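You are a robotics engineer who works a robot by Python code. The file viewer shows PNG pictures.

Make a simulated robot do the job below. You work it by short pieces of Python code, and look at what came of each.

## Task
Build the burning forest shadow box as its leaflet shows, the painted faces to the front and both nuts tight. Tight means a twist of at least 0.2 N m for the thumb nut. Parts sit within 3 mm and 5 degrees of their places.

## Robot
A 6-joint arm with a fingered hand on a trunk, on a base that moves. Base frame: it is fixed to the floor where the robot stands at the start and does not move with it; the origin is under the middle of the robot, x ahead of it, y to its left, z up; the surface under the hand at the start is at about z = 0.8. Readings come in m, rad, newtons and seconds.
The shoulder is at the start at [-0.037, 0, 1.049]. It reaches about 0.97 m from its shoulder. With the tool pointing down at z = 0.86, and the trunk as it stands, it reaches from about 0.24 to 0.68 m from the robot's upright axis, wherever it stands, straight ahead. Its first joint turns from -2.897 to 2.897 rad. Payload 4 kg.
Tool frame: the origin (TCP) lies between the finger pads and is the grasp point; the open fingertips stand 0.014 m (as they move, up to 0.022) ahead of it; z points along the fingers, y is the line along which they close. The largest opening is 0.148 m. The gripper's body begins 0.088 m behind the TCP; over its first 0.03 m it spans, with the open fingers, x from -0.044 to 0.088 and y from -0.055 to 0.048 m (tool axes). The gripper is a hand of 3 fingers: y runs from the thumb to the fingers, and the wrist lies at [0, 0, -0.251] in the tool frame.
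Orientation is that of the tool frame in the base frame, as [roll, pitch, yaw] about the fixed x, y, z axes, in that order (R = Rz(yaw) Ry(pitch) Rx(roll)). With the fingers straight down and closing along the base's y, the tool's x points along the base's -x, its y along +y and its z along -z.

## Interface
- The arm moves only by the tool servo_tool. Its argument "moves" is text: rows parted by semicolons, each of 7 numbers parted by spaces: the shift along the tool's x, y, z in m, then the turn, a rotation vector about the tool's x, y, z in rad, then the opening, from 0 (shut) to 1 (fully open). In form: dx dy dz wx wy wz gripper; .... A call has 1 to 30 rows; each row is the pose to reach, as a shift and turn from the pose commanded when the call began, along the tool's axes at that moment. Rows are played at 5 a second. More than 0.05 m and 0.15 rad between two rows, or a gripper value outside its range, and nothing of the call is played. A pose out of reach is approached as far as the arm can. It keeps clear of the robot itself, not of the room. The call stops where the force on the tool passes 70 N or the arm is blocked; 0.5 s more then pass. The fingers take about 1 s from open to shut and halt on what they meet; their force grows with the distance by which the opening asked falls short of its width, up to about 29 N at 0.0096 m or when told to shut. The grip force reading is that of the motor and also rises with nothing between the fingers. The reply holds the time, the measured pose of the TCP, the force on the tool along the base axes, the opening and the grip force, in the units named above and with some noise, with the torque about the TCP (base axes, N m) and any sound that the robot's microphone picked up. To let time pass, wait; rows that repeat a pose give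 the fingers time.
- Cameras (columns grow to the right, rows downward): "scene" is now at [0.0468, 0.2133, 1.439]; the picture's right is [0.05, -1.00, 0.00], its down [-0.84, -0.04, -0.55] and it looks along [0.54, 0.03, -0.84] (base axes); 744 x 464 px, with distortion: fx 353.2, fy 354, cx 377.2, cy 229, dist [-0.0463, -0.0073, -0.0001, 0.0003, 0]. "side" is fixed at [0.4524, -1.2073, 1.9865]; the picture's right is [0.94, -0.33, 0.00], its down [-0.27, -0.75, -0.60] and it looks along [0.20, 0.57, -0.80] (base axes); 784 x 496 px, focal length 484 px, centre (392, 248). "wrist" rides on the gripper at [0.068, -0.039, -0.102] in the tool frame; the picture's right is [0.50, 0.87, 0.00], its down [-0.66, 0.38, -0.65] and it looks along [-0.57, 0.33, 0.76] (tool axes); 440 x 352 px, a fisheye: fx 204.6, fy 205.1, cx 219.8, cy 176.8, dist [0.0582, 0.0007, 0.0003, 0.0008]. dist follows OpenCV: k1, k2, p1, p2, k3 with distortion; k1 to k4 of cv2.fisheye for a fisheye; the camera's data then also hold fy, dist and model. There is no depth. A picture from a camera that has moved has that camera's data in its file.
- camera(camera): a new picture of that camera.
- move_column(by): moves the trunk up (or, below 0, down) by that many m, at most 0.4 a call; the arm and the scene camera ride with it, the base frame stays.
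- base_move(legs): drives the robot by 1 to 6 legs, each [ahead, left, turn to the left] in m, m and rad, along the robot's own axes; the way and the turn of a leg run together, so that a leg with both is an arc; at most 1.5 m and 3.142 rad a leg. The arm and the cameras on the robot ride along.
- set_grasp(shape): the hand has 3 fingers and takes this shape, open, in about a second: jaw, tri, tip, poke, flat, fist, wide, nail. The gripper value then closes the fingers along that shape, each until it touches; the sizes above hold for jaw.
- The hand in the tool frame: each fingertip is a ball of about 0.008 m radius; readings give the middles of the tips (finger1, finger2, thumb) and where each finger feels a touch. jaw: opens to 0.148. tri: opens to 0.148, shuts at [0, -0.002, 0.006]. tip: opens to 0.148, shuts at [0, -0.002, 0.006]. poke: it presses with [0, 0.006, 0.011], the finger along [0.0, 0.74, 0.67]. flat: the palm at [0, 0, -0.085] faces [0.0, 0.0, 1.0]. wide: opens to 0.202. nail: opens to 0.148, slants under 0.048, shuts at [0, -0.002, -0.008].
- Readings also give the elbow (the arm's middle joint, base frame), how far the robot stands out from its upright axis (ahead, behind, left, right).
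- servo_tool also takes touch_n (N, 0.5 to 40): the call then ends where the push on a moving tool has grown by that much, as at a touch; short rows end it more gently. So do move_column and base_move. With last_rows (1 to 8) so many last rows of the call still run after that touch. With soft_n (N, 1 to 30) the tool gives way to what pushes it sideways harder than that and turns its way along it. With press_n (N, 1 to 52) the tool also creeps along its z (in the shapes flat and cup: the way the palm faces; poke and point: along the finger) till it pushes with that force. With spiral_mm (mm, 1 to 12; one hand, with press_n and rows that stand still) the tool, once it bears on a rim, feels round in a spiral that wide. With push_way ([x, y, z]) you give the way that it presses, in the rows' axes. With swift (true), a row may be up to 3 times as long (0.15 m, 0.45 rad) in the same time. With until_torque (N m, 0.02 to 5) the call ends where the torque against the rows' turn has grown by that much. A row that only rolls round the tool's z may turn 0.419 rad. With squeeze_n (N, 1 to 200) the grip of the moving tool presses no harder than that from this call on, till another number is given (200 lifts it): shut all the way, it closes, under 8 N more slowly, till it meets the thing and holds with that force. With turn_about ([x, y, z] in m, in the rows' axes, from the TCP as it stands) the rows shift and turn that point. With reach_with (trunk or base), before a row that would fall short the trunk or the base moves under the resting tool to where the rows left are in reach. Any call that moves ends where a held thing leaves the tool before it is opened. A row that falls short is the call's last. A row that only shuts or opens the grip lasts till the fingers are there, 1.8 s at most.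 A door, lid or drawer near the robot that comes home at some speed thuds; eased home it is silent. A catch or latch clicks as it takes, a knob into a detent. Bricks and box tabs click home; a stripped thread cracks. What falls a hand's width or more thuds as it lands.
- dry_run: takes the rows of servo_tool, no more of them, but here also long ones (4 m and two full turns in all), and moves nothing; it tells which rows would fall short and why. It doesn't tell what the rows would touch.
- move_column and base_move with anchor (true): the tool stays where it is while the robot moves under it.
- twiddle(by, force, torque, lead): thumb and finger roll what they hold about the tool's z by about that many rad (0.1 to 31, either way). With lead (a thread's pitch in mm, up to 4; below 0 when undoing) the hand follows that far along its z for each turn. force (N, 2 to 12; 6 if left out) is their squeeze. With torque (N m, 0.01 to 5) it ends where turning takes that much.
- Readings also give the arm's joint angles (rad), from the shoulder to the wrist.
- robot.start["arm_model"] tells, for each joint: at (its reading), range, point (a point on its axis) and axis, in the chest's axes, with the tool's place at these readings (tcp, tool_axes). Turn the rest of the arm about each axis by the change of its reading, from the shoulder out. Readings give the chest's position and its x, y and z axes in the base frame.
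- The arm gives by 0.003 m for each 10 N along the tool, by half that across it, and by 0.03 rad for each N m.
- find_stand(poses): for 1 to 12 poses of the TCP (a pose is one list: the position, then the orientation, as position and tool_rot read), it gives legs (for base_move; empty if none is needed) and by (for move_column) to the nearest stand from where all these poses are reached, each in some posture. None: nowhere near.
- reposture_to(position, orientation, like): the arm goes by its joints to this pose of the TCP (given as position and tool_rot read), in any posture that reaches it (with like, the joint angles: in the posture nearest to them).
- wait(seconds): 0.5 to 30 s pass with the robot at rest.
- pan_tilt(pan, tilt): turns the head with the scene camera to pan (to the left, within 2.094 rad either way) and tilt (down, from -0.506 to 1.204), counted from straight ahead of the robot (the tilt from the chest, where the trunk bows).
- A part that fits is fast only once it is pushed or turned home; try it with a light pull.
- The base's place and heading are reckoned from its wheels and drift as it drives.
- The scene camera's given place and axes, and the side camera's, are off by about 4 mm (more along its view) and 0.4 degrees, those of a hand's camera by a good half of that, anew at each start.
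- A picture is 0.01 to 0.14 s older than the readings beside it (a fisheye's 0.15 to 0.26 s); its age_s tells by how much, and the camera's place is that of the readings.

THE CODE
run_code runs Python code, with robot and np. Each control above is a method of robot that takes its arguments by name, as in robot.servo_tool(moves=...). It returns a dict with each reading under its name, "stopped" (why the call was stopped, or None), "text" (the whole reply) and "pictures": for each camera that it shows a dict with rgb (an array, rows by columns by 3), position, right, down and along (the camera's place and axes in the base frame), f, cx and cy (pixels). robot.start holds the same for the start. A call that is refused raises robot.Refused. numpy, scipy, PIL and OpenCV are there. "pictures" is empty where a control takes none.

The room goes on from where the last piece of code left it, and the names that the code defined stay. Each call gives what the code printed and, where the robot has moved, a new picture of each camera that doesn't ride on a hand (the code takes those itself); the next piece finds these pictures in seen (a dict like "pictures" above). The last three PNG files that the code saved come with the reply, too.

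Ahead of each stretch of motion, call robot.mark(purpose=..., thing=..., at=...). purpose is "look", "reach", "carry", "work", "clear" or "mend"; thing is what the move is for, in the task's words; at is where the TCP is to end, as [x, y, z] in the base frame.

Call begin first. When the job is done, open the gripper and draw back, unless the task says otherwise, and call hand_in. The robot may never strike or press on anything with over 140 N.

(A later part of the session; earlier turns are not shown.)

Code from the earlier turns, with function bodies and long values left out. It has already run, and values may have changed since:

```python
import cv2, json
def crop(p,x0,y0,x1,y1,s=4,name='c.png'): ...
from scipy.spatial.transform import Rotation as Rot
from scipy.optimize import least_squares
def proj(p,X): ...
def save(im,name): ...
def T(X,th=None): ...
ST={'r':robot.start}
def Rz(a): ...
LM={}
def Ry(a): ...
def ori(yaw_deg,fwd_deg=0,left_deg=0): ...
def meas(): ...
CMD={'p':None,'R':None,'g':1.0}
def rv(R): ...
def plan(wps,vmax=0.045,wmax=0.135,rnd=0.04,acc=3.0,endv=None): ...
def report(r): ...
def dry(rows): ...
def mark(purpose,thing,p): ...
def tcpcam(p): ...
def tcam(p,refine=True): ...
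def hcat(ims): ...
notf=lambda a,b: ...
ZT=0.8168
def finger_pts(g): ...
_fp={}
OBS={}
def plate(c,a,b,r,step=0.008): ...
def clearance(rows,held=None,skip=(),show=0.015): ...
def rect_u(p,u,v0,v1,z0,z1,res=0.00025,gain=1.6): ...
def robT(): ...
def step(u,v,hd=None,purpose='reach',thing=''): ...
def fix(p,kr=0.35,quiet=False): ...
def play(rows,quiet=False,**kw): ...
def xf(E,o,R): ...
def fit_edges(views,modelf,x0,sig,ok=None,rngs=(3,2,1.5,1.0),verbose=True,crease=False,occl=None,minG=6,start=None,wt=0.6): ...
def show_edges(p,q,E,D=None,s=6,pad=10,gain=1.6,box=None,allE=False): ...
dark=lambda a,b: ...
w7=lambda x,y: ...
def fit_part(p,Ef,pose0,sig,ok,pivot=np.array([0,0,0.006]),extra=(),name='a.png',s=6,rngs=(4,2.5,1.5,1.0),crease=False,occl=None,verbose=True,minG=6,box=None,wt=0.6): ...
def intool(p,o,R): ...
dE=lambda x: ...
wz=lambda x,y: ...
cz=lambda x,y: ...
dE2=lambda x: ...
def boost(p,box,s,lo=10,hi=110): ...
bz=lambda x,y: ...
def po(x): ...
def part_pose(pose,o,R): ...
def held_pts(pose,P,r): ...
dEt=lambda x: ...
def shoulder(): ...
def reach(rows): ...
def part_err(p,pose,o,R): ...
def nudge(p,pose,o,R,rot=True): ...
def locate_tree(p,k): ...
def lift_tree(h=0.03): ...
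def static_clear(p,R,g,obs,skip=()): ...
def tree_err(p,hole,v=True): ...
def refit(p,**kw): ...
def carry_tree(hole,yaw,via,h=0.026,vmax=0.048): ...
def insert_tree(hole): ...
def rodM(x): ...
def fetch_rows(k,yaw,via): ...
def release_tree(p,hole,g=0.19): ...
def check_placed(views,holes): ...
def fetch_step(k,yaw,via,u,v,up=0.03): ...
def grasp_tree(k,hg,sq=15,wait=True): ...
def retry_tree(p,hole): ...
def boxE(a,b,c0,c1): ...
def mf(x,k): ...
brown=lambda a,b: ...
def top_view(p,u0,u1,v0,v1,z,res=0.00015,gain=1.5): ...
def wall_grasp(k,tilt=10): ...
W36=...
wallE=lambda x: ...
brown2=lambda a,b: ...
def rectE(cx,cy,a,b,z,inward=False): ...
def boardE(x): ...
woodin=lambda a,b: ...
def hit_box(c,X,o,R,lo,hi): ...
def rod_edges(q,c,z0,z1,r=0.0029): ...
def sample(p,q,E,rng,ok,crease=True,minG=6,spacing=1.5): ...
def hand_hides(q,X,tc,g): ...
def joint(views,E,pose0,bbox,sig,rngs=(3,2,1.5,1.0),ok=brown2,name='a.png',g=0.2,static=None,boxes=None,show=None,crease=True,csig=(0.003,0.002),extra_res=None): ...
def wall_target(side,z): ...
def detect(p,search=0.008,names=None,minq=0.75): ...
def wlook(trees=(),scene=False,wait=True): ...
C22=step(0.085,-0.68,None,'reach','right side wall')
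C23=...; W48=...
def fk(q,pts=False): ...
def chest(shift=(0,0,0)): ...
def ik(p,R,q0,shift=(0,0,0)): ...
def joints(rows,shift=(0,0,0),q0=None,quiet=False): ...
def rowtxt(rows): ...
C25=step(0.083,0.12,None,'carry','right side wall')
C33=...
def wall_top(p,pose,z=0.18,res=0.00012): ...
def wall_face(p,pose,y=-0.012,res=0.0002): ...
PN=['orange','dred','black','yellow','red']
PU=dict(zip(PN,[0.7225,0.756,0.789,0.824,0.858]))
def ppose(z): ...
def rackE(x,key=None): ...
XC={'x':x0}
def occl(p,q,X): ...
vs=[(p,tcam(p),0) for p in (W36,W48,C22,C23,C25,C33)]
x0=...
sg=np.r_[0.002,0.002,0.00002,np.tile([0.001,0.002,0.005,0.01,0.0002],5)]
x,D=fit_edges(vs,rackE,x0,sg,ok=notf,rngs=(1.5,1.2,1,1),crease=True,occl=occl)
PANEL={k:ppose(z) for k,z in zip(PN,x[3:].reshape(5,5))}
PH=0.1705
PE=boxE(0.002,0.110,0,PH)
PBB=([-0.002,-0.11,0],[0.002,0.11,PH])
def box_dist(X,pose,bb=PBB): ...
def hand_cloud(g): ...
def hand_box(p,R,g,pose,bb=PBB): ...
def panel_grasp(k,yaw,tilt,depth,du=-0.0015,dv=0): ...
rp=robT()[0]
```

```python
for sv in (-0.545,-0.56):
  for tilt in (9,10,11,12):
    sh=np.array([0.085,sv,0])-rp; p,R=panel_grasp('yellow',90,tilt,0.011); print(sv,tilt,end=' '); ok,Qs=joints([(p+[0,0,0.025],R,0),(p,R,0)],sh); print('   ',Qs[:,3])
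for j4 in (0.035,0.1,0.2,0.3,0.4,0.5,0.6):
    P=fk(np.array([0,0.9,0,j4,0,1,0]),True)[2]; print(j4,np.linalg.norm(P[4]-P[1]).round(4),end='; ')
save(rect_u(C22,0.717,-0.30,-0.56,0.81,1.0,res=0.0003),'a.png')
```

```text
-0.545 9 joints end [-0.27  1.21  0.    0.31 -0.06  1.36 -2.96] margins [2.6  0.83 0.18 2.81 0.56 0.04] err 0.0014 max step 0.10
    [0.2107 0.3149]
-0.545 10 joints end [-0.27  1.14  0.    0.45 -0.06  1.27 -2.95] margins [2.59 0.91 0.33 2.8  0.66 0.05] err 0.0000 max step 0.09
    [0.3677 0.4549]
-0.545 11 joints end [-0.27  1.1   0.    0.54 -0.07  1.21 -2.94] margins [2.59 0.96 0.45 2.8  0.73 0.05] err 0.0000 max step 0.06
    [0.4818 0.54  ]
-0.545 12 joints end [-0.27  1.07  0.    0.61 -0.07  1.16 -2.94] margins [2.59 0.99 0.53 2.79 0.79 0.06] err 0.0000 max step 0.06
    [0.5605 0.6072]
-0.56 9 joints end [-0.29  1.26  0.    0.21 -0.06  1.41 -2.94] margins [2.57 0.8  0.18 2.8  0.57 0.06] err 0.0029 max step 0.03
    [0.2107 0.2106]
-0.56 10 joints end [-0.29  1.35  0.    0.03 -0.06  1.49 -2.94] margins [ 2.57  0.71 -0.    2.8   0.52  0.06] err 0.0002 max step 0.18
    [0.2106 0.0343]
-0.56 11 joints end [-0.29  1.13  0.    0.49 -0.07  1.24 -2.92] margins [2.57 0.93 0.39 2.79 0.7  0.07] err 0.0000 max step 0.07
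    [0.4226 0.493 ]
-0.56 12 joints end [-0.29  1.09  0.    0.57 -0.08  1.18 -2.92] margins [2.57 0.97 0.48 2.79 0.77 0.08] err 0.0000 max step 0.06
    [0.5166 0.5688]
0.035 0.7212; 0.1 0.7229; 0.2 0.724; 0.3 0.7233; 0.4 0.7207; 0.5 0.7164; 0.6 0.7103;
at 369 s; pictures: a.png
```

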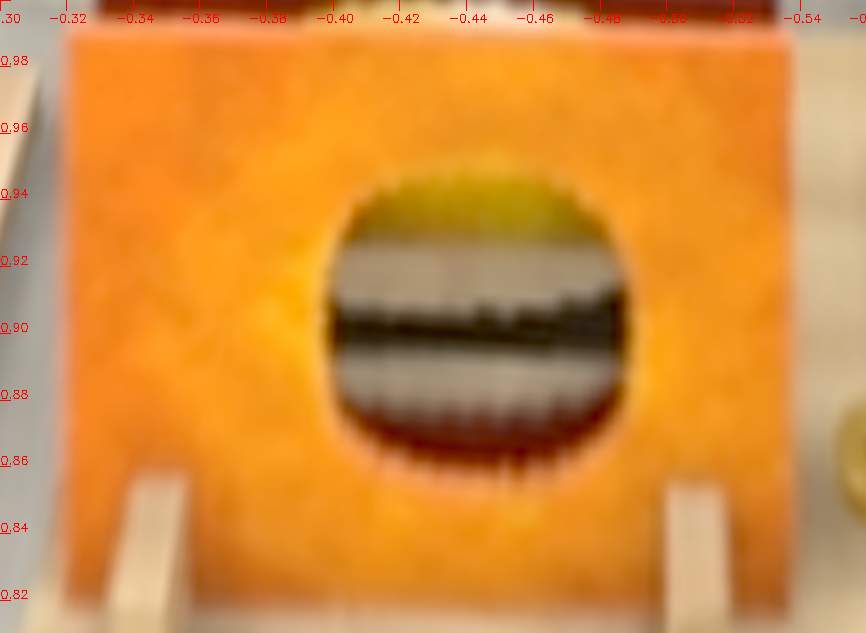

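```python
for k in PN: o,R=PANEL[k]; OBS[k]=plate(o+R@[0,0,PH/2],R[:,1]*0.108,R[:,2]*(PH/2-0.002),0.002,0.005)
C34=step(0.088,-0.555,None,'reach','yellow panel')
print(robT()[0],shoulder())
for tilt in (11,12,13):
    p,R=panel_grasp('yellow',90,tilt,0.011,du=0.001); print(tilt,end=' '); ok,Qs=joints([(p+[0,0,0.03],R,0),(p,R,0)]); print('   ',Qs[:,3])
```

```text
drive [ 0.07  -0.696] 0.0 stopped None [0.2087, -0.4996, 0.118] clock 375.2
stand 10 [ 0.001  -0.0231  0.0526] n 27 med 0.19 max 0.39 robot uv [ 0.087  -0.5557] hd -0.1064
t375.7 meas [ 0.5368 -0.4319  1.1279] d-cmd(mm) [-4.  -2.8 -2.1] rot(mrad) [ 2. -0. -2.] F [ 0.6  0.3 -0.2] M [-0.01 -0.02 -0.01] open 0.0233 gf 0.1 
    mean force: [0.16, -0.08, -0.2]
[ 0.087  -0.5557  0.    ] [ 0.0676 -0.557   1.1501]
11 joints end [-0.3   1.16  0.    0.42 -0.07  1.27 -2.93] margins [2.56 0.84 0.18 2.79 0.59 0.06] err 0.0000 max step 0.21
    [0.211  0.4167]
12 joints end [-0.3   1.12  0.    0.51 -0.08  1.21 -2.92] margins [2.56 0.94 0.4  2.79 0.72 0.07] err 0.0000 max step 0.08
    [0.4309 0.5122]
13 joints end [-0.3   1.09  0.    0.58 -0.08  1.15 -2.92] margins [2.56 0.97 0.49 2.78 0.78 0.08] err 0.0000 max step 0.07
    [0.5224 0.5841]
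at 376 s; pictures: scene, side
```

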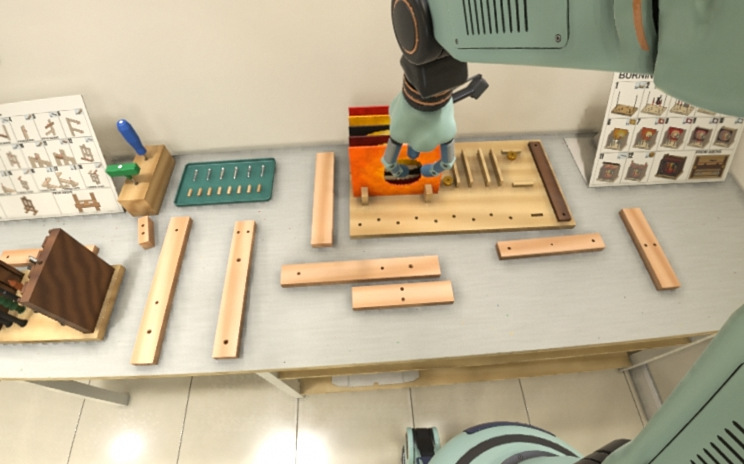

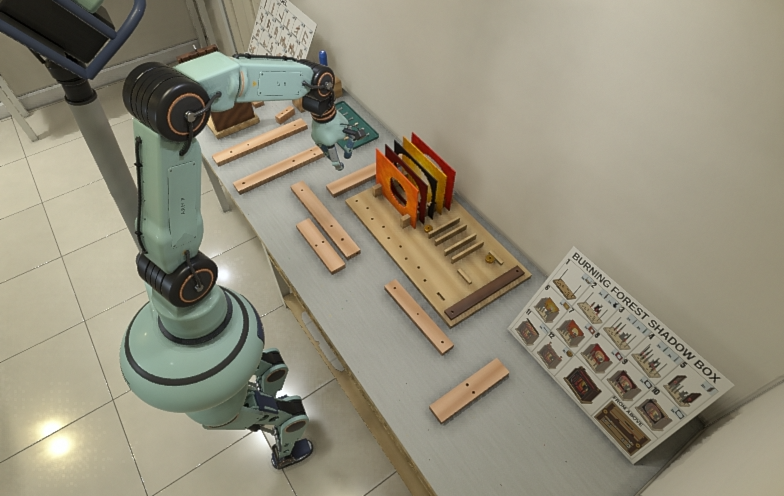

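```python
pg,Rg=panel_grasp('yellow',90,13,0.009,du=0.001); pre=pg+[0,0,0.029]
CMD['p']=meas()[0]+[0.001,0,0.001]
rows=plan([(pre+[-0.035,0,0.03],Rg,0.14),(pre,Rg,0.14)],vmax=0.045,rnd=0.03,acc=3.5)
ok,Qs=joints(rows); print(Qs[:,3].round(2)); clearance(rows); t=dry(rows); print(t)
if ok and 'short' not in t:
    mark('reach','yellow panel',pg); r=play(rows)
    W62,C35=wlook(scene=True); print(list(W62['obs']))
    a,Rt=tcpcam(W62); print('cam-cmd',((a-CMD['p'])*1000).round(1),(rv(Rt@CMD['R'].T)*1000).round(1))
    save(show_edges(W62,tcam(W62),np.concatenate([xf(PE,*PANEL[k]) for k in PN]),None,s=4,box=(0,0,440,300),gain=1.3),'a.png')
```

```text
joints end [-0.3   1.07  0.    0.52 -0.08  1.23 -2.92] margins [2.45 0.99 0.48 2.74 0.78 0.08] err 0.0000 max step 0.21
[1.81 1.75 1.66 1.53 1.38 1.21 0.99 0.79 0.62 0.52]
clear: {'yellow': ('11', 'f1', '10/10')}
every row is in reach
t378.2 meas [ 0.8191 -0.4299  1.0102] d-cmd(mm) [-0.5 -0.8 -2. ] rot(mrad) [ 3.  4. -4.] F [-0.9  0.1  0.4] M [-0.01  0.01  0.01] open 0.021 gf 0.0 
    joints allow a turn about the tool's z of: [5.934, 0.0]
['E3', 'F2', 'F3', 'G1', 'G2', 'tr2', 'tg3']
cam-cmd [ 1.7 -1.1 -2.8] [-0.2  2.9 -1.9]
at 379 s; pictures: scene, side, a.png
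```

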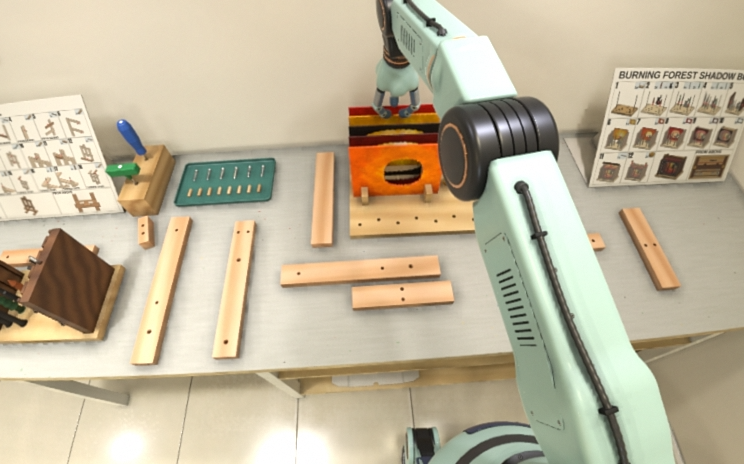

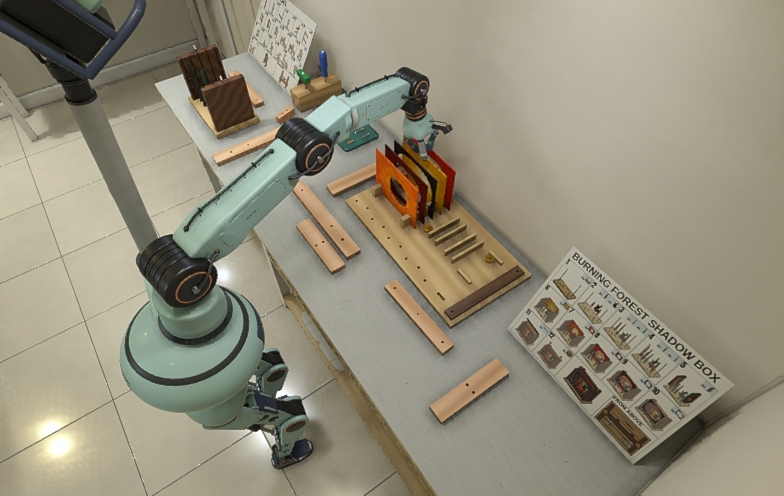

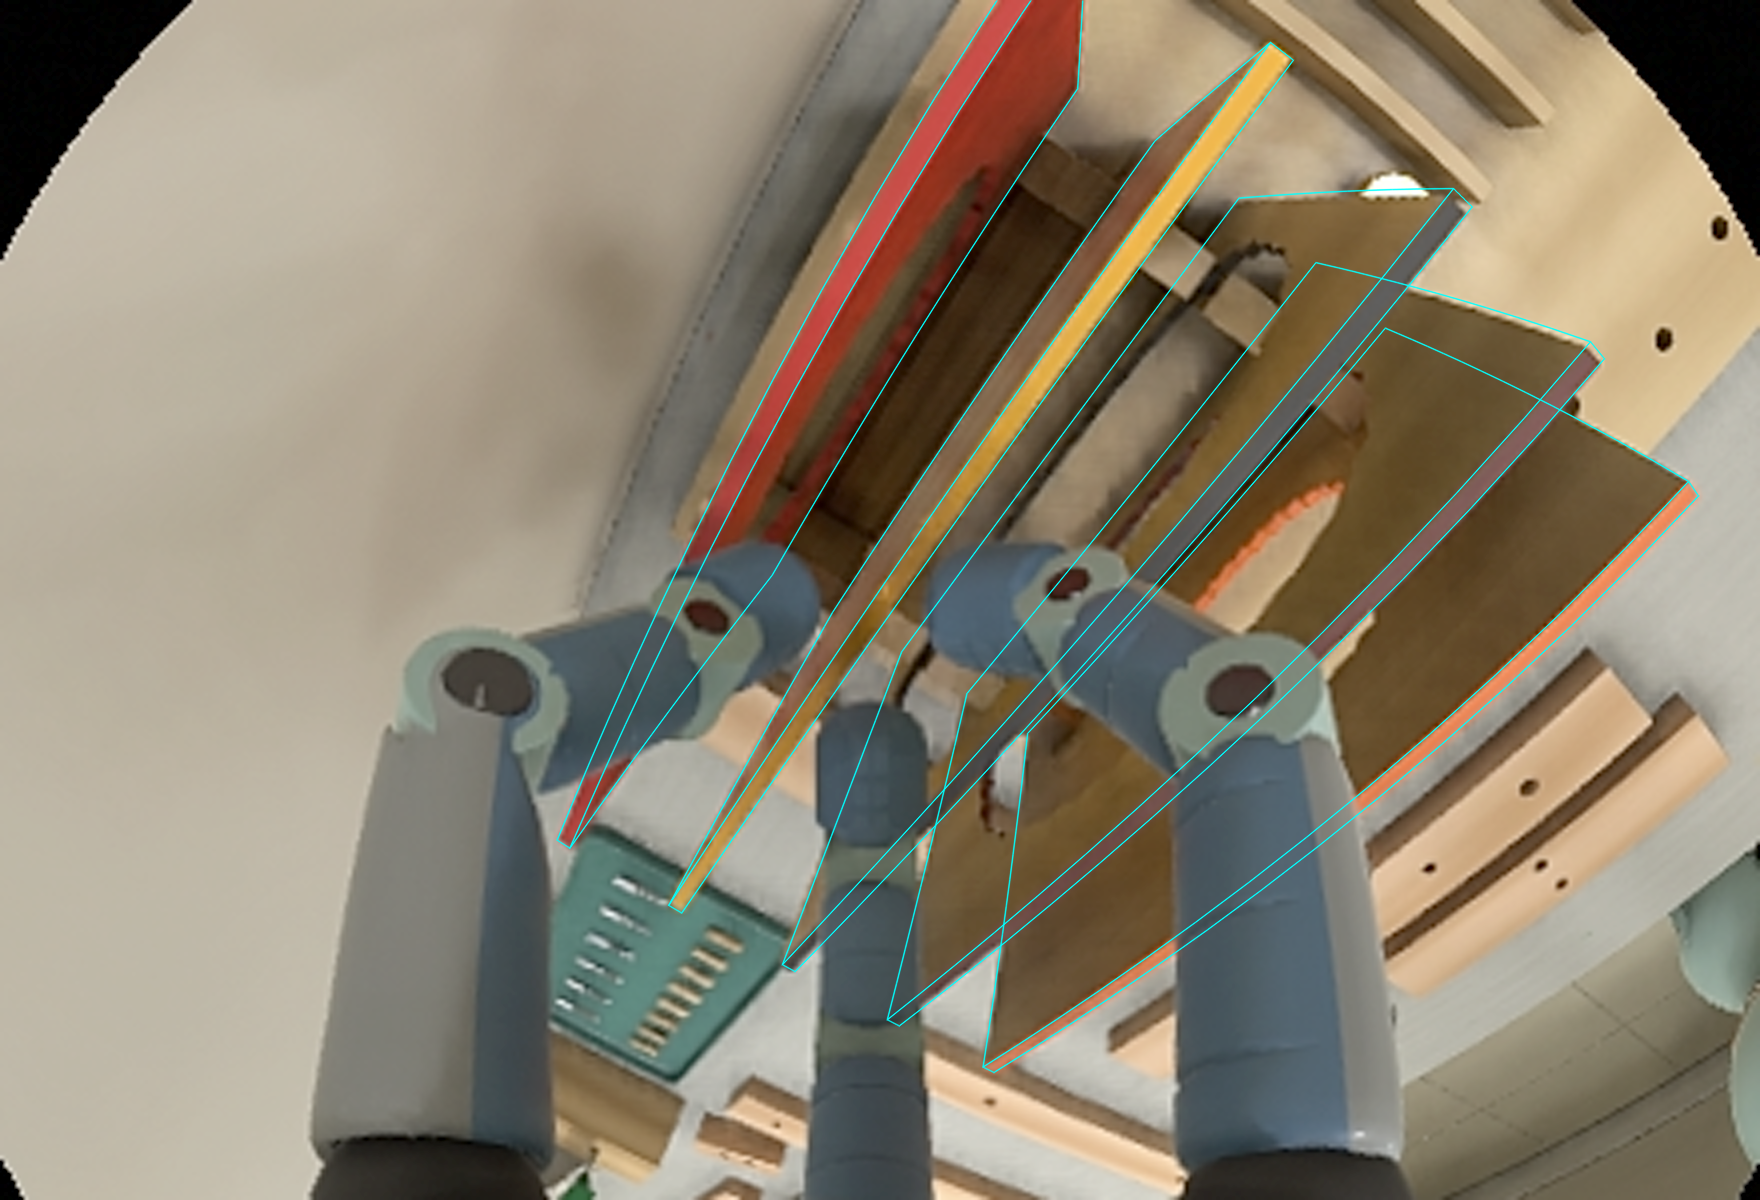

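```python
RACK=list(PN)
def rack_static(skip=()):
    ks=[k for k in RACK if k not in skip]
    E=np.concatenate([xf(PE,*PANEL[k]) for k in ks]) if ks else np.zeros((0,4,3))
    return E,[(PANEL[k][0],PANEL[k][1],np.array([-0.0005,-0.109,0.0]),np.array([0.0005,0.109,PH-0.002])) for k in ks]
def refine_static(p,E,boxes,g,rngs=(2,1.5,1,1),csig=(0.003,0.002)):
    sg=np.array([csig[0]]*3+[csig[1]]*3); x=p.get('dp',np.zeros(6)).copy(); names=list(p.get('obs',{}))
    for rng in rngs:
        p['dp']=x; q=tcam(p); ei,tt,X,c,nr,d,gd=sample(p,q,E,rng,notf)
        for b in boxes: gd&=~hit_box(q['position'],X,*b)
        gd[gd]=~hand_hides(q,X[gd],tcpcam(p),g); w=1/np.sqrt(1+np.bincount(ei[gd],minlength=len(E))[ei[gd]]/12)
        def f(z):
            p['dp']=z; q=tcam(p); r=(((proj(q,X[gd])-c[gd])*nr[gd]).sum(1)-d[gd])/0.3; R=[np.sign(r)*np.sqrt(np.log1p(r*r))*w]
            if names:
                e=(proj(q,T(np.array([LM[n]['X'] for n in names])))-np.array([p['obs'][n] for n in names])).ravel()/0.3; R.append(np.sign(e)*np.sqrt(np.log1p(e*e/4)*4))
            return np.concatenate(R+[z/sg])
        x=least_squares(f,x,x_scale=sg,max_nfev=15).x
    p['dp']=x; print('static n',gd.sum(),'med %.2f'%np.median(abs(d[gd])),'dp',(x*1000).round(1))
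refine_static(W62,*rack_static(),0.14)
a,Rt=tcpcam(W62); print('cam-cmd',((a-CMD['p'])*1000).round(1),(rv(Rt@CMD['R'].T)*1000).round(1),'to grasp',((pg-a)*1000).round(1))
for dep in (0.007,0.009,0.011):
    p,R=panel_grasp('yellow',90,13,dep,du=0.001); print(dep,[hand_box(p,R,0.14,PANEL[k]) for k in ('black','yellow','red')])
```

```text
static n 1455 med 0.20 dp [ 1.7 -3.6  3.5  2.3  0.1  1.7]
cam-cmd [ 1.6 -1.2 -2.7] [ 0.1  2.8 -1.4] to grasp [ -1.6   1.2 -26.3]
0.007 [(np.float64(0.6), 'f11'), (np.float64(1.5), 'f12'), (np.float64(4.6), 'th2')]
0.009 [(np.float64(-0.9), 'f11'), (np.float64(1.5), 'f12'), (np.float64(3.6), 'th2')]
0.011 [(np.float64(-2.0), 'f11'), (np.float64(1.5), 'f12'), (np.float64(2.6), 'th2')]
at 379 s; pictures: none, as the robot has not moved
```

```python
fix(W62,kr=0)
p1,R1=panel_grasp('yellow',90,13,0.0075,du=0.0008)
p0=CMD['p'].copy()
rows=[(p1+[0,0,z],CMD['R'],0.14) for z in (0.020,0.015,0.010,0.005,0.002,0)]
r=play(rows,touch_n=4)
W63=wlook(); report(ST['r']); refine_static(W63,*rack_static(),0.14)
a,Rt=tcpcam(W63); print('cam-cmd',((a-CMD['p'])*1000).round(1),(rv(Rt@CMD['R'].T)*1000).round(1))
print([hand_box(a,Rt,0.14,PANEL[k]) for k in ('black','yellow','red')])
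o,R=PANEL['yellow']; print('tips in panel frame',(((np.array(ST['r']['fingertips'])@Rt.T+a-o)@R-[0,0,PH])*1000).round(1))
save(show_edges(W63,tcam(W63),np.concatenate([xf(PE,*PANEL[k]) for k in PN]),None,s=4,box=(60,0,400,300),gain=1.3),'a.png')
```

```text
cam-cmd [ 1.6 -1.2 -2.7] [ 0.1  2.8 -1.4] tcp [ 0.8213 -0.4303  1.0096]
t380.3 meas [ 0.8159 -0.4287  0.988 ] d-cmd(mm) [-3.5  0.4  3.3] rot(mrad) [ 3.  2. -4.] F [ 1.1 -0.4 -0.7] M [-0.01 -0.02  0.01] open 0.021 gf 0.0 
    joints allow a turn about the tool's z of: [5.934, 0.0]
t381.0 meas [ 0.816  -0.4286  0.9878] d-cmd(mm) [-3.5  0.5  3.1] rot(mrad) [ 3.  2. -4.] F [ 0.5  0.7 -0.2] M [-0.01  0.04  0.01] open 0.021 gf 0.0 
    mean force: [-0.23, 0.24, -0.01]
static n 1353 med 0.19 dp [ 0.5 -1.5 -0.4  2.4 -1.3  0.4]
cam-cmd [ 0.1 -0.1  1.2] [ 0.5  2.7 -1.7]
[(np.float64(1.1), 'f11'), (np.float64(1.6), 'f22'), (np.float64(5.0), 'th2')]
tips in panel frame [[-11.1 -16.3  -8.8]
 [-11.8  15.2  -9.5]
 [ 16.5   0.3  -2.2]]
at 381 s; pictures: scene, side, a.png
```

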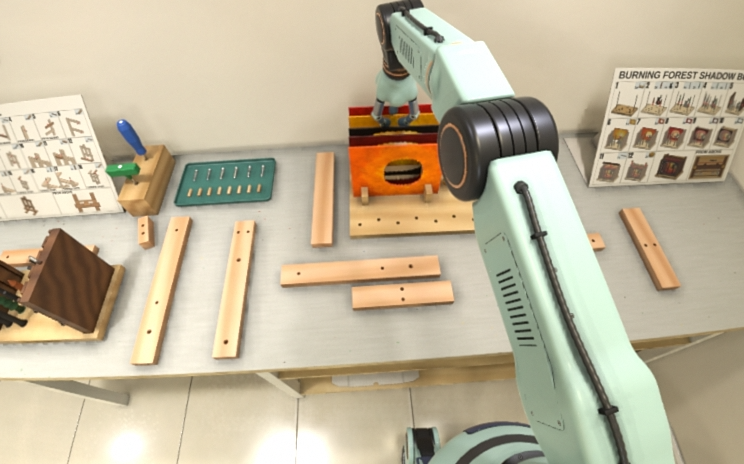

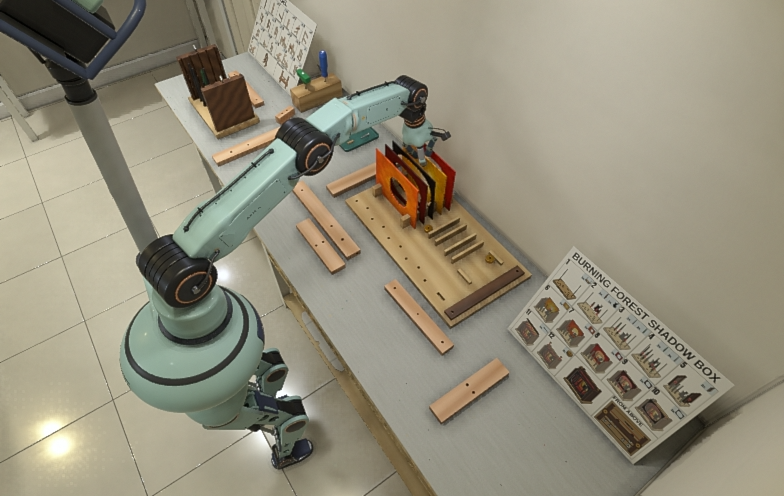

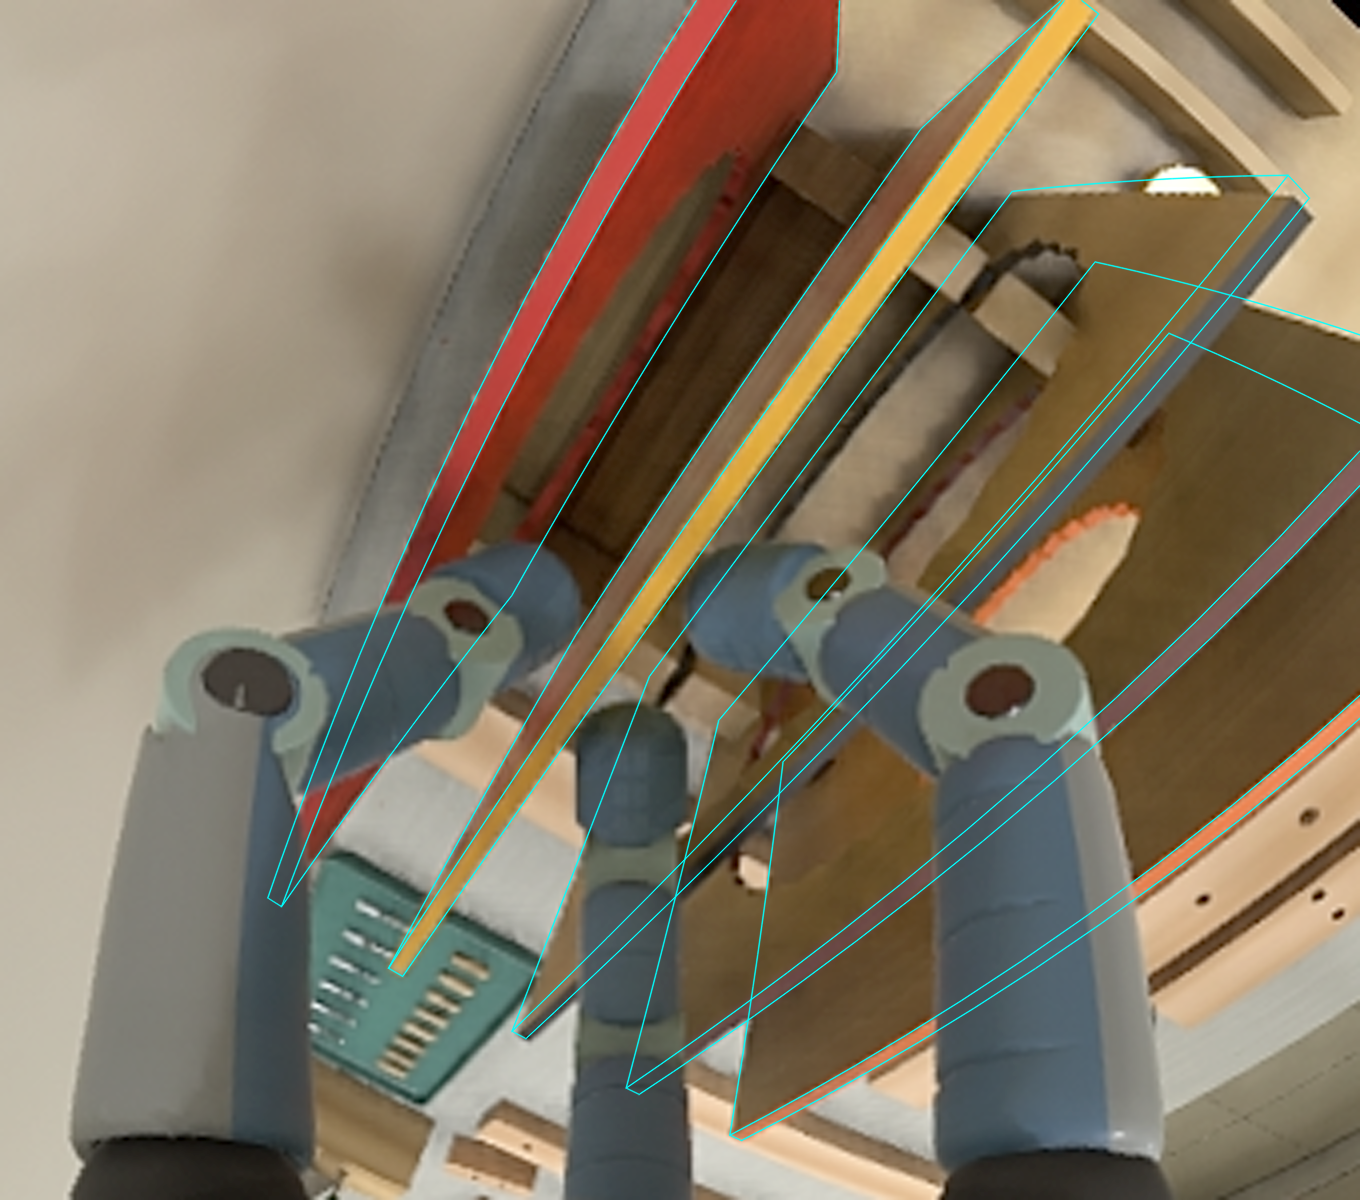

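```python
p0=CMD['p'].copy(); R0=CMD['R']
rows=[(p0+[0,0,-0.0018],R0,0.09),(p0+[-0.0005,0,-0.004],R0,0.09),(p0+[-0.0005,0,-0.004],R0,0.0)]
r=play(rows,squeeze_n=16); print(r['fingertips'])
W64=wlook(); report(ST['r']); print(ST['r']['fingertips'])
refine_static(W64,*rack_static(('yellow','black')),0.02)
a,Rt=tcpcam(W64)
PP=joint([W64],PE,intool(W64,*PANEL['yellow']),PBB,np.array([0.002]*3+[0.02]*3),rngs=(2,1.5,1,1),g=0.02,static=np.zeros((0,4,3)),boxes=[],show=[((60,0,400,300),4)])
part_err(W64,PP,*PANEL['yellow'])
print('tips in panel frame',(((np.array(ST['r']['fingertips'])-PP[0])@PP[1]-[0,0,PH])*1000).round(1))
```

```text
t382.1 meas [ 0.8167 -0.428   0.9828] d-cmd(mm) [-2.2  1.1  2.1] rot(mrad) [ 3.  4. -3.] F [-0.1 -0.4  0.1] M [0.02 0.08 0.04] open 0.0157 gf 16.0 
    touch: [-, -, [0.0006, -0.0061, 0.0029]]
    joints allow a turn about the tool's z of: [5.934, 0.0]
[[0.0056, 0.0049, 0.0028], [-0.0065, 0.005, 0.001], [0.0005, -0.0118, 0.0046]]
t382.6 meas [ 0.8167 -0.4281  0.9828] d-cmd(mm) [-2.3  1.1  2.1] rot(mrad) [ 3.  4. -3.] F [-0.2  0.4  0.7] M [ 0.01  0.06 -0.02] open 0.0157 gf 15.5 
    mean force: [-0.66, 0.22, 0.07]
    touch: [-, -, [0.0005, -0.0062, 0.0023]]
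[[0.0056, 0.0049, 0.0028], [-0.0065, 0.005, 0.001], [0.0003, -0.0104, 0.0043]]
static n 768 med 0.14 dp [ 2.2 -3.   0.8  2.3 -1.5  1.4]
joint [('wp', 538, 0.2)] in-hand change [0.6 0.7 0.3] [ 0.44 -0.31  0.03] sd [0.66 0.93 1.11]
part - target mm [ 0.22  0.36 -0.54] deg [ 0.27 -0.53 -0.01]
tips in panel frame [[-7.8 -5.9 -8.2]
 [-8.2  6.2 -6.5]
 [ 7.5 -0.7 -6.2]]
at 383 s; pictures: scene, side, a.png
```

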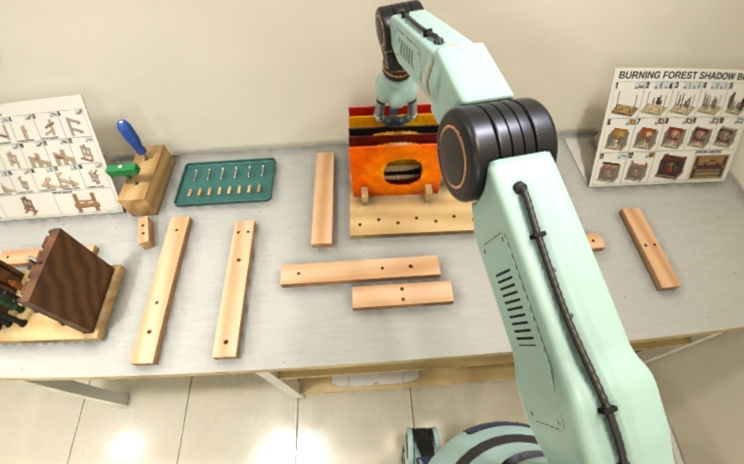

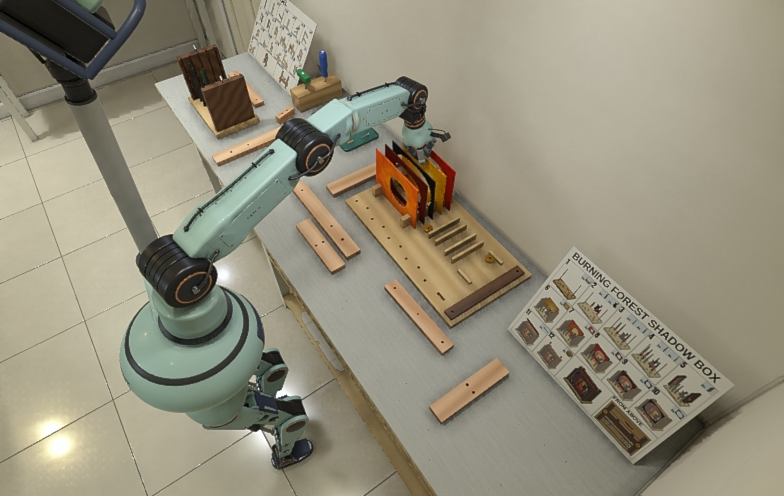

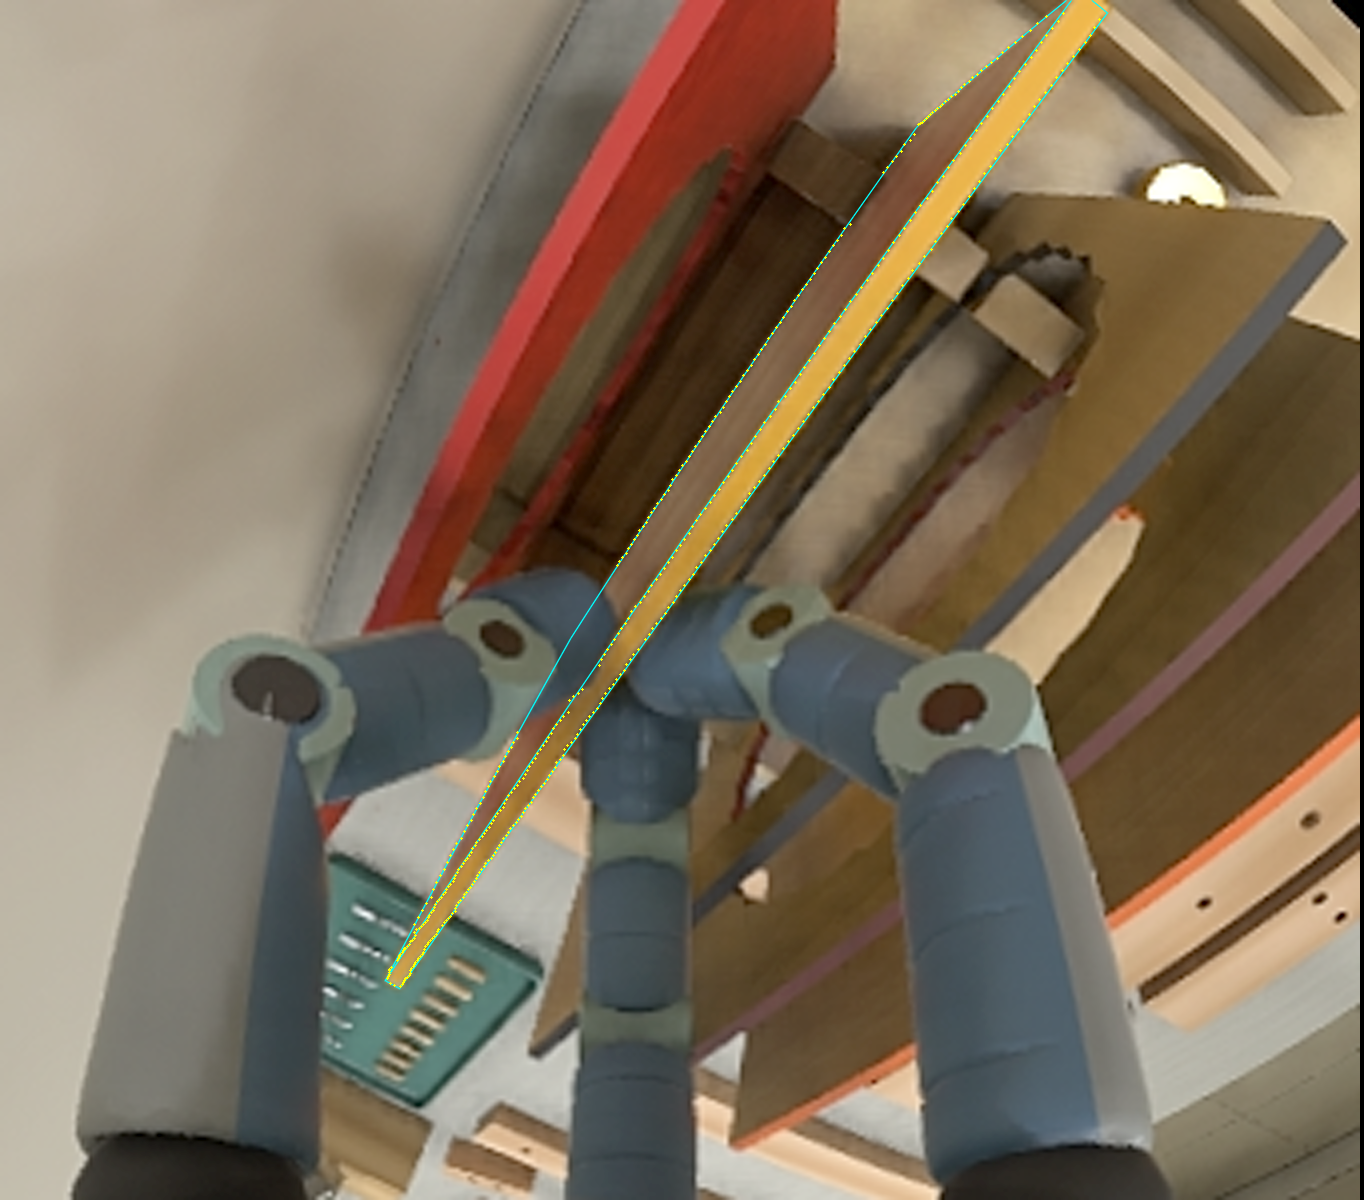

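```python
RACK.remove('yellow'); OBS.pop('yellow')
p0=CMD['p'].copy()
rows=plan([(p0+[-0.0015,0,0.048],None,0)],vmax=0.009,acc=2)
ok,Qs=joints(rows)
mark('carry','yellow panel',rows[-1][0])
r=play(rows); print(r['fingertips'])
W65,C36=wlook(scene=True); report(ST['r'])
refine_static(W65,*rack_static(('black',)),0.02)
save(show_edges(W65,tcam(W65),xf(PE,*[tcpcam(W65)[0]+tcpcam(W65)[1]@PP[0],tcpcam(W65)[1]@PP[1]]),None,s=4,box=(60,0,400,300),gain=1.3),'a.png')
```

```text
joints end [-0.3   1.06  0.    0.51 -0.08  1.26 -2.92] margins [2.56 0.98 0.47 2.78 0.75 0.08] err 0.0000 max step 0.02
t384.3 meas [ 0.8156 -0.4291  1.031 ] d-cmd(mm) [-1.8 -0.   2.3] rot(mrad) [ 2.  5. -4.] F [-1.   0.3 -0.5] M [-0.01  0.02 -0.03] open 0.0149 gf 16.2 
    touch: [-, -, [-0.0004, -0.0052, 0.0024]]
    joints allow a turn about the tool's z of: [5.934, 0.0]
[[0.0056, 0.0049, 0.0028], [-0.0044, 0.0055, 0.002], [0.0, -0.0101, 0.0027]]
t384.8 meas [ 0.8157 -0.429   1.0308] d-cmd(mm) [-1.8  0.1  2.1] rot(mrad) [ 2.  5. -4.] F [ 0.3  0.1 -1.4] M [0.   0.01 0.  ] open 0.0149 gf 15.8 
    mean force: [-0.01, -0.13, -0.83]
    touch: [-, -, [-0.0004, -0.004, 0.0033]]
static n 738 med 0.13 dp [ 0.5 -2.2 -0.4  2.5 -0.7  1.3]
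at 385 s; pictures: scene, side, a.png
```

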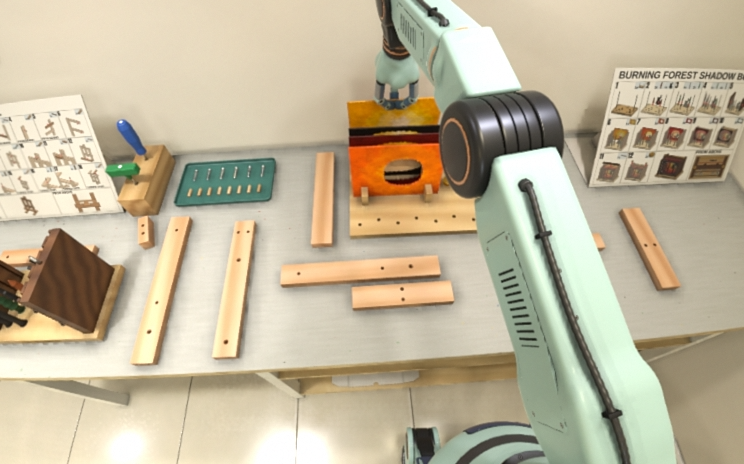

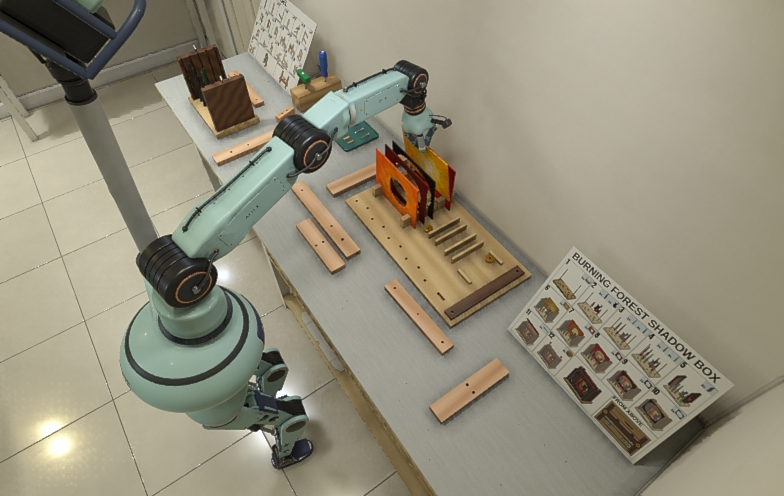

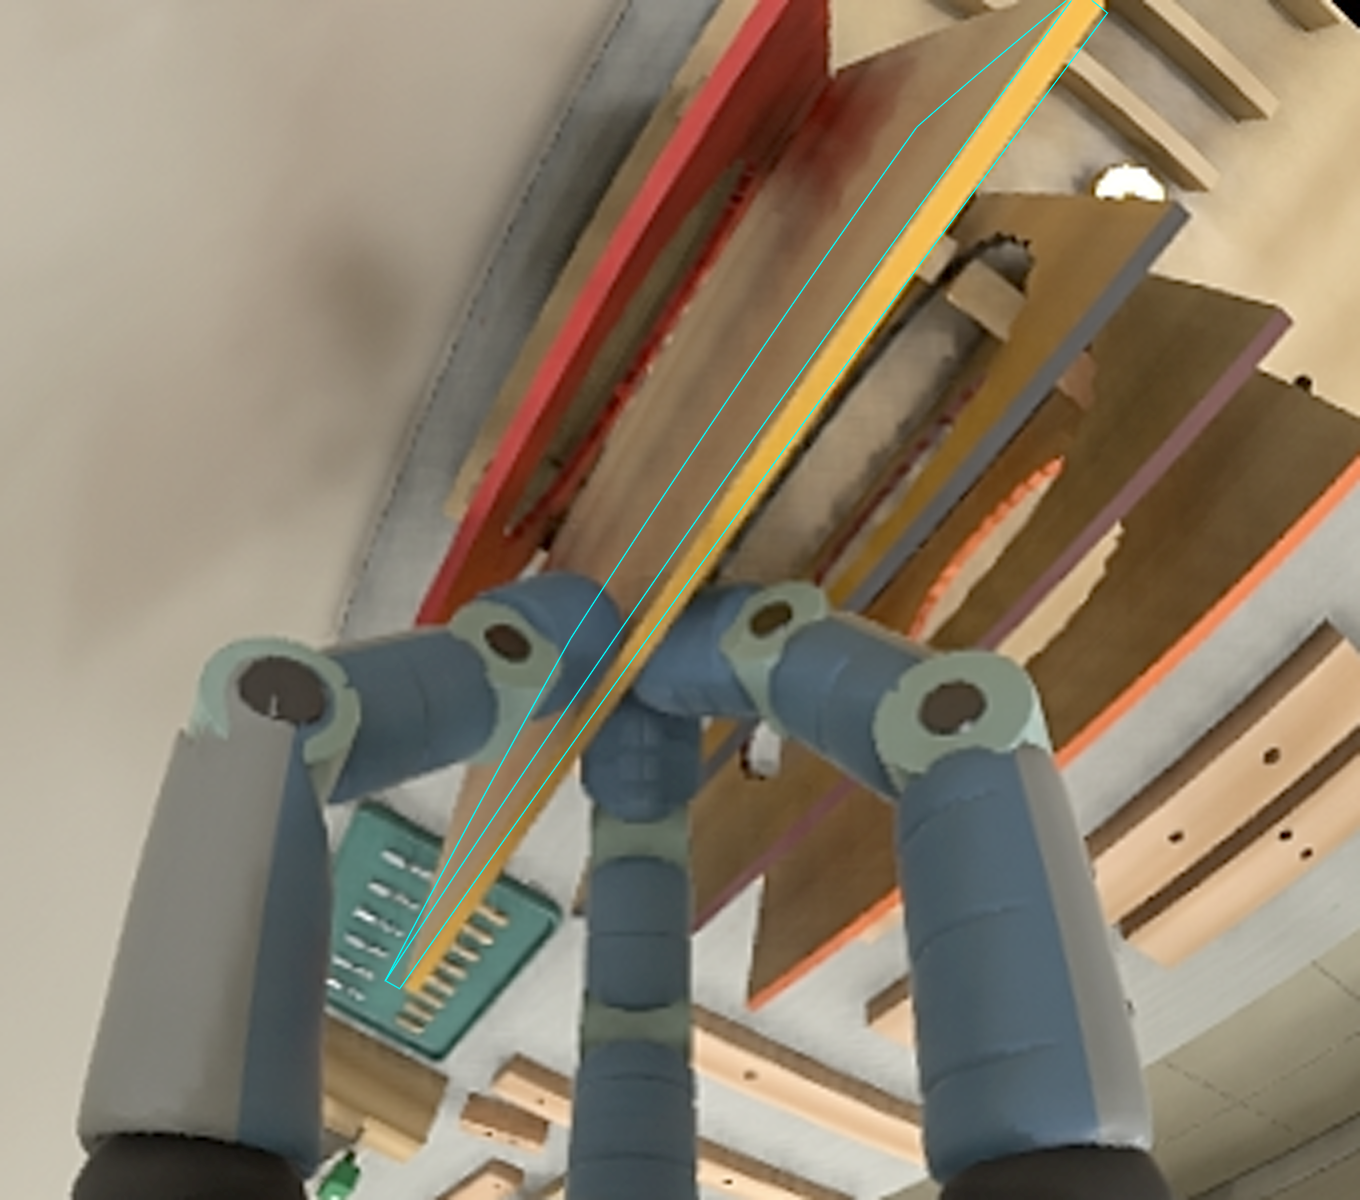

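```python
def gradmap(p):
    if '_g' not in p:
        I=cv2.GaussianBlur(p['rgb'].astype(np.float32),(0,0),0.7); p['_g']=(cv2.Sobel(I,-1,1,0)/8,cv2.Sobel(I,-1,0,1)/8)
    return p['_g']
def edge_score(p,q,E,mask=None,n=25):
    v=q['position']-E[:,:2].mean(1); vis=np.maximum((v*E[:,2]).sum(1),(v*E[:,3]).sum(1))>0; E=E[vis]
    t=np.linspace(0.03,0.97,n)[None,:,None]; X=(E[:,None,0]*(1-t)+E[:,None,1]*t); d=np.broadcast_to((E[:,1]-E[:,0])[:,None],X.shape).reshape(-1,3); X=X.reshape(-1,3)
    c=proj(q,X); tg=proj(q,X+d*1e-3)-c; L=np.linalg.norm(tg,axis=1)+1e-12; nr=np.c_[-tg[:,1],tg[:,0]]/L[:,None]
    gx,gy=gradmap(p); cx,cy=c[:,0].astype(np.float32)[None],c[:,1].astype(np.float32)[None]
    G=np.linalg.norm(cv2.remap(gx,cx,cy,cv2.INTER_LINEAR)[0]*nr[:,:1]+cv2.remap(gy,cx,cy,cv2.INTER_LINEAR)[0]*nr[:,1:],axis=1)
    return (np.minimum(G,14)*np.sqrt(L*1e3)).sum()/n
def coarse(views,E,pose,span=(15,6,4),pv=np.array([0,-0.0025,0.004])):
    "search in-hand turn about tool x, z, y (deg) and shifts"
    tc=tcpcam(views[0]); qs=[tcam(p) for p in views]
    def mk(z):
        R=Rot.from_rotvec(np.radians([z[0],z[2],z[1]])).as_matrix(); return pv+np.array(z[3:])*1e-3+R@(pose[0]-pv),R@pose[1]
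    def sc(z):
        po=mk(z); Ew=xf(E,tc[0]+tc[1]@po[0],tc[1]@po[1]); return sum(edge_score(p,q,Ew) for p,q in zip(views,qs))
    z=np.zeros(6)
    for it in range(2):
        k=1 if it==0 else 0.25
        for (i,j),(a,b),(sa,sb) in(((1,4),(span[1]*k,2.5*k+.5),(0.4*k+.05,0.5*k+.1)),((0,2),(span[0]*k,span[2]*k),(0.5*k+.05,0.7*k+.05)),((3,5),(1.5,2),(0.5,0.5))):
            C=[]
            for x in np.arange(-a,a+1e-6,sa):
                for y in np.arange(-b,b+1e-6,sb):
                    w=z.copy(); w[i]+=x; w[j]+=y; C.append((sc(w),w))
            z=max(C,key=lambda c:c[0])[1]
    print('coarse',z.round(1),'score %.0f from %.0f'%(sc(z),sc(np.zeros(6)))); return mk(z)
PP1=coarse([W65,C36],PE,PP)
PP1=joint([W65,C36],PE,PP1,PBB,np.array([0.002]*3+[0.02]*3),rngs=(1.5,1,1),g=0.02,static=rack_static(('black',))[0],boxes=rack_static()[1],show=[((60,0,400,300),3),((330,70,460,210),5)])
part_err(W65,PP1,*PANEL['yellow']); print(PP1)
print('tips in panel frame',(((np.array(ST['r']['fingertips'])-PP1[0])@PP1[1]-[0,0,PH])*1000).round(1))
```

```text
Traceback (most recent call last):
  File "code128", line 26, in coarse
    w=z.copy(); w[i]+=x; w[j]+=y; C.append((sc(w),w))
                                            ~~^^^
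  File "code128", line 18, in sc
    po=mk(z); Ew=xf(E,tc[0]+tc[1]@po[0],tc[1]@po[1]); return sum(edge_score(p,q,Ew) for p,q in zip(views,qs))
                                                             ~~~^^^^^^^^^^^^^^^^^^^^^^^^^^^^^^^^^^^^^^^^^^^^^
  File "code128", line 18, in <genexpr>
    po=mk(z); Ew=xf(E,tc[0]+tc[1]@po[0],tc[1]@po[1]); return sum(edge_score(p,q,Ew) for p,q in zip(views,qs))
                                                                 ~~~~~~~~~~^^^^^^^^
  File "code128", line 9, in edge_score
    gx,gy=gradmap(p); cx,cy=c[:,0].astype(np.float32)[None],c[:,1].astype(np.float32)[None]
    ^^^^^
ValueError: too many values to unpack (expected 2)
at 385 s; pictures: none, as the robot has not moved
```

```python
def gradmap(p):
    if '_gxy' not in p:
        I=cv2.GaussianBlur(p['rgb'].astype(np.float32),(0,0),0.7); p['_gxy']=(cv2.Sobel(I,-1,1,0)/8,cv2.Sobel(I,-1,0,1)/8)
    return p['_gxy']
PP1=coarse([W65,C36],PE,PP)
PP1=joint([W65,C36],PE,PP1,PBB,np.array([0.002]*3+[0.02]*3),rngs=(1.5,1,1),g=0.02,static=rack_static(('black',))[0],boxes=rack_static()[1],show=[((60,0,400,300),3),((330,70,460,210),5)])
part_err(W65,PP1,*PANEL['yellow']); print(PP1)
print('tips in panel frame',(((np.array(ST['r']['fingertips'])-PP1[0])@PP1[1]-[0,0,PH])*1000).round(1))
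```

```text
coarse [11.2 -0.4 -3.1  2.   1.1  1. ] score 1404 from 868
joint [('wp', 510, 0.21), ('ws', 609, 0.12), ('sp', 79, 0.25), ('ss', 294, 0.21)] in-hand change [0.1 0.2 0.8] [-0.5   1.41 -0.2 ] sd [0.22 0.28 0.23]
part - target mm [28.74  2.84 47.58] deg [  1.48 -11.25   1.22]
(array([-0.0032,  0.0057,  0.1683]), array([[-0.0206, -0.9993,  0.0303],
       [-0.9988,  0.0193, -0.044 ],
       [ 0.0434, -0.0312, -0.9986]]))
tips in panel frame [[-6.6 -3.6 -5. ]
 [-7.   6.4 -4.5]
 [ 8.5  1.7 -4.4]]
at 385 s; pictures: a.png
```

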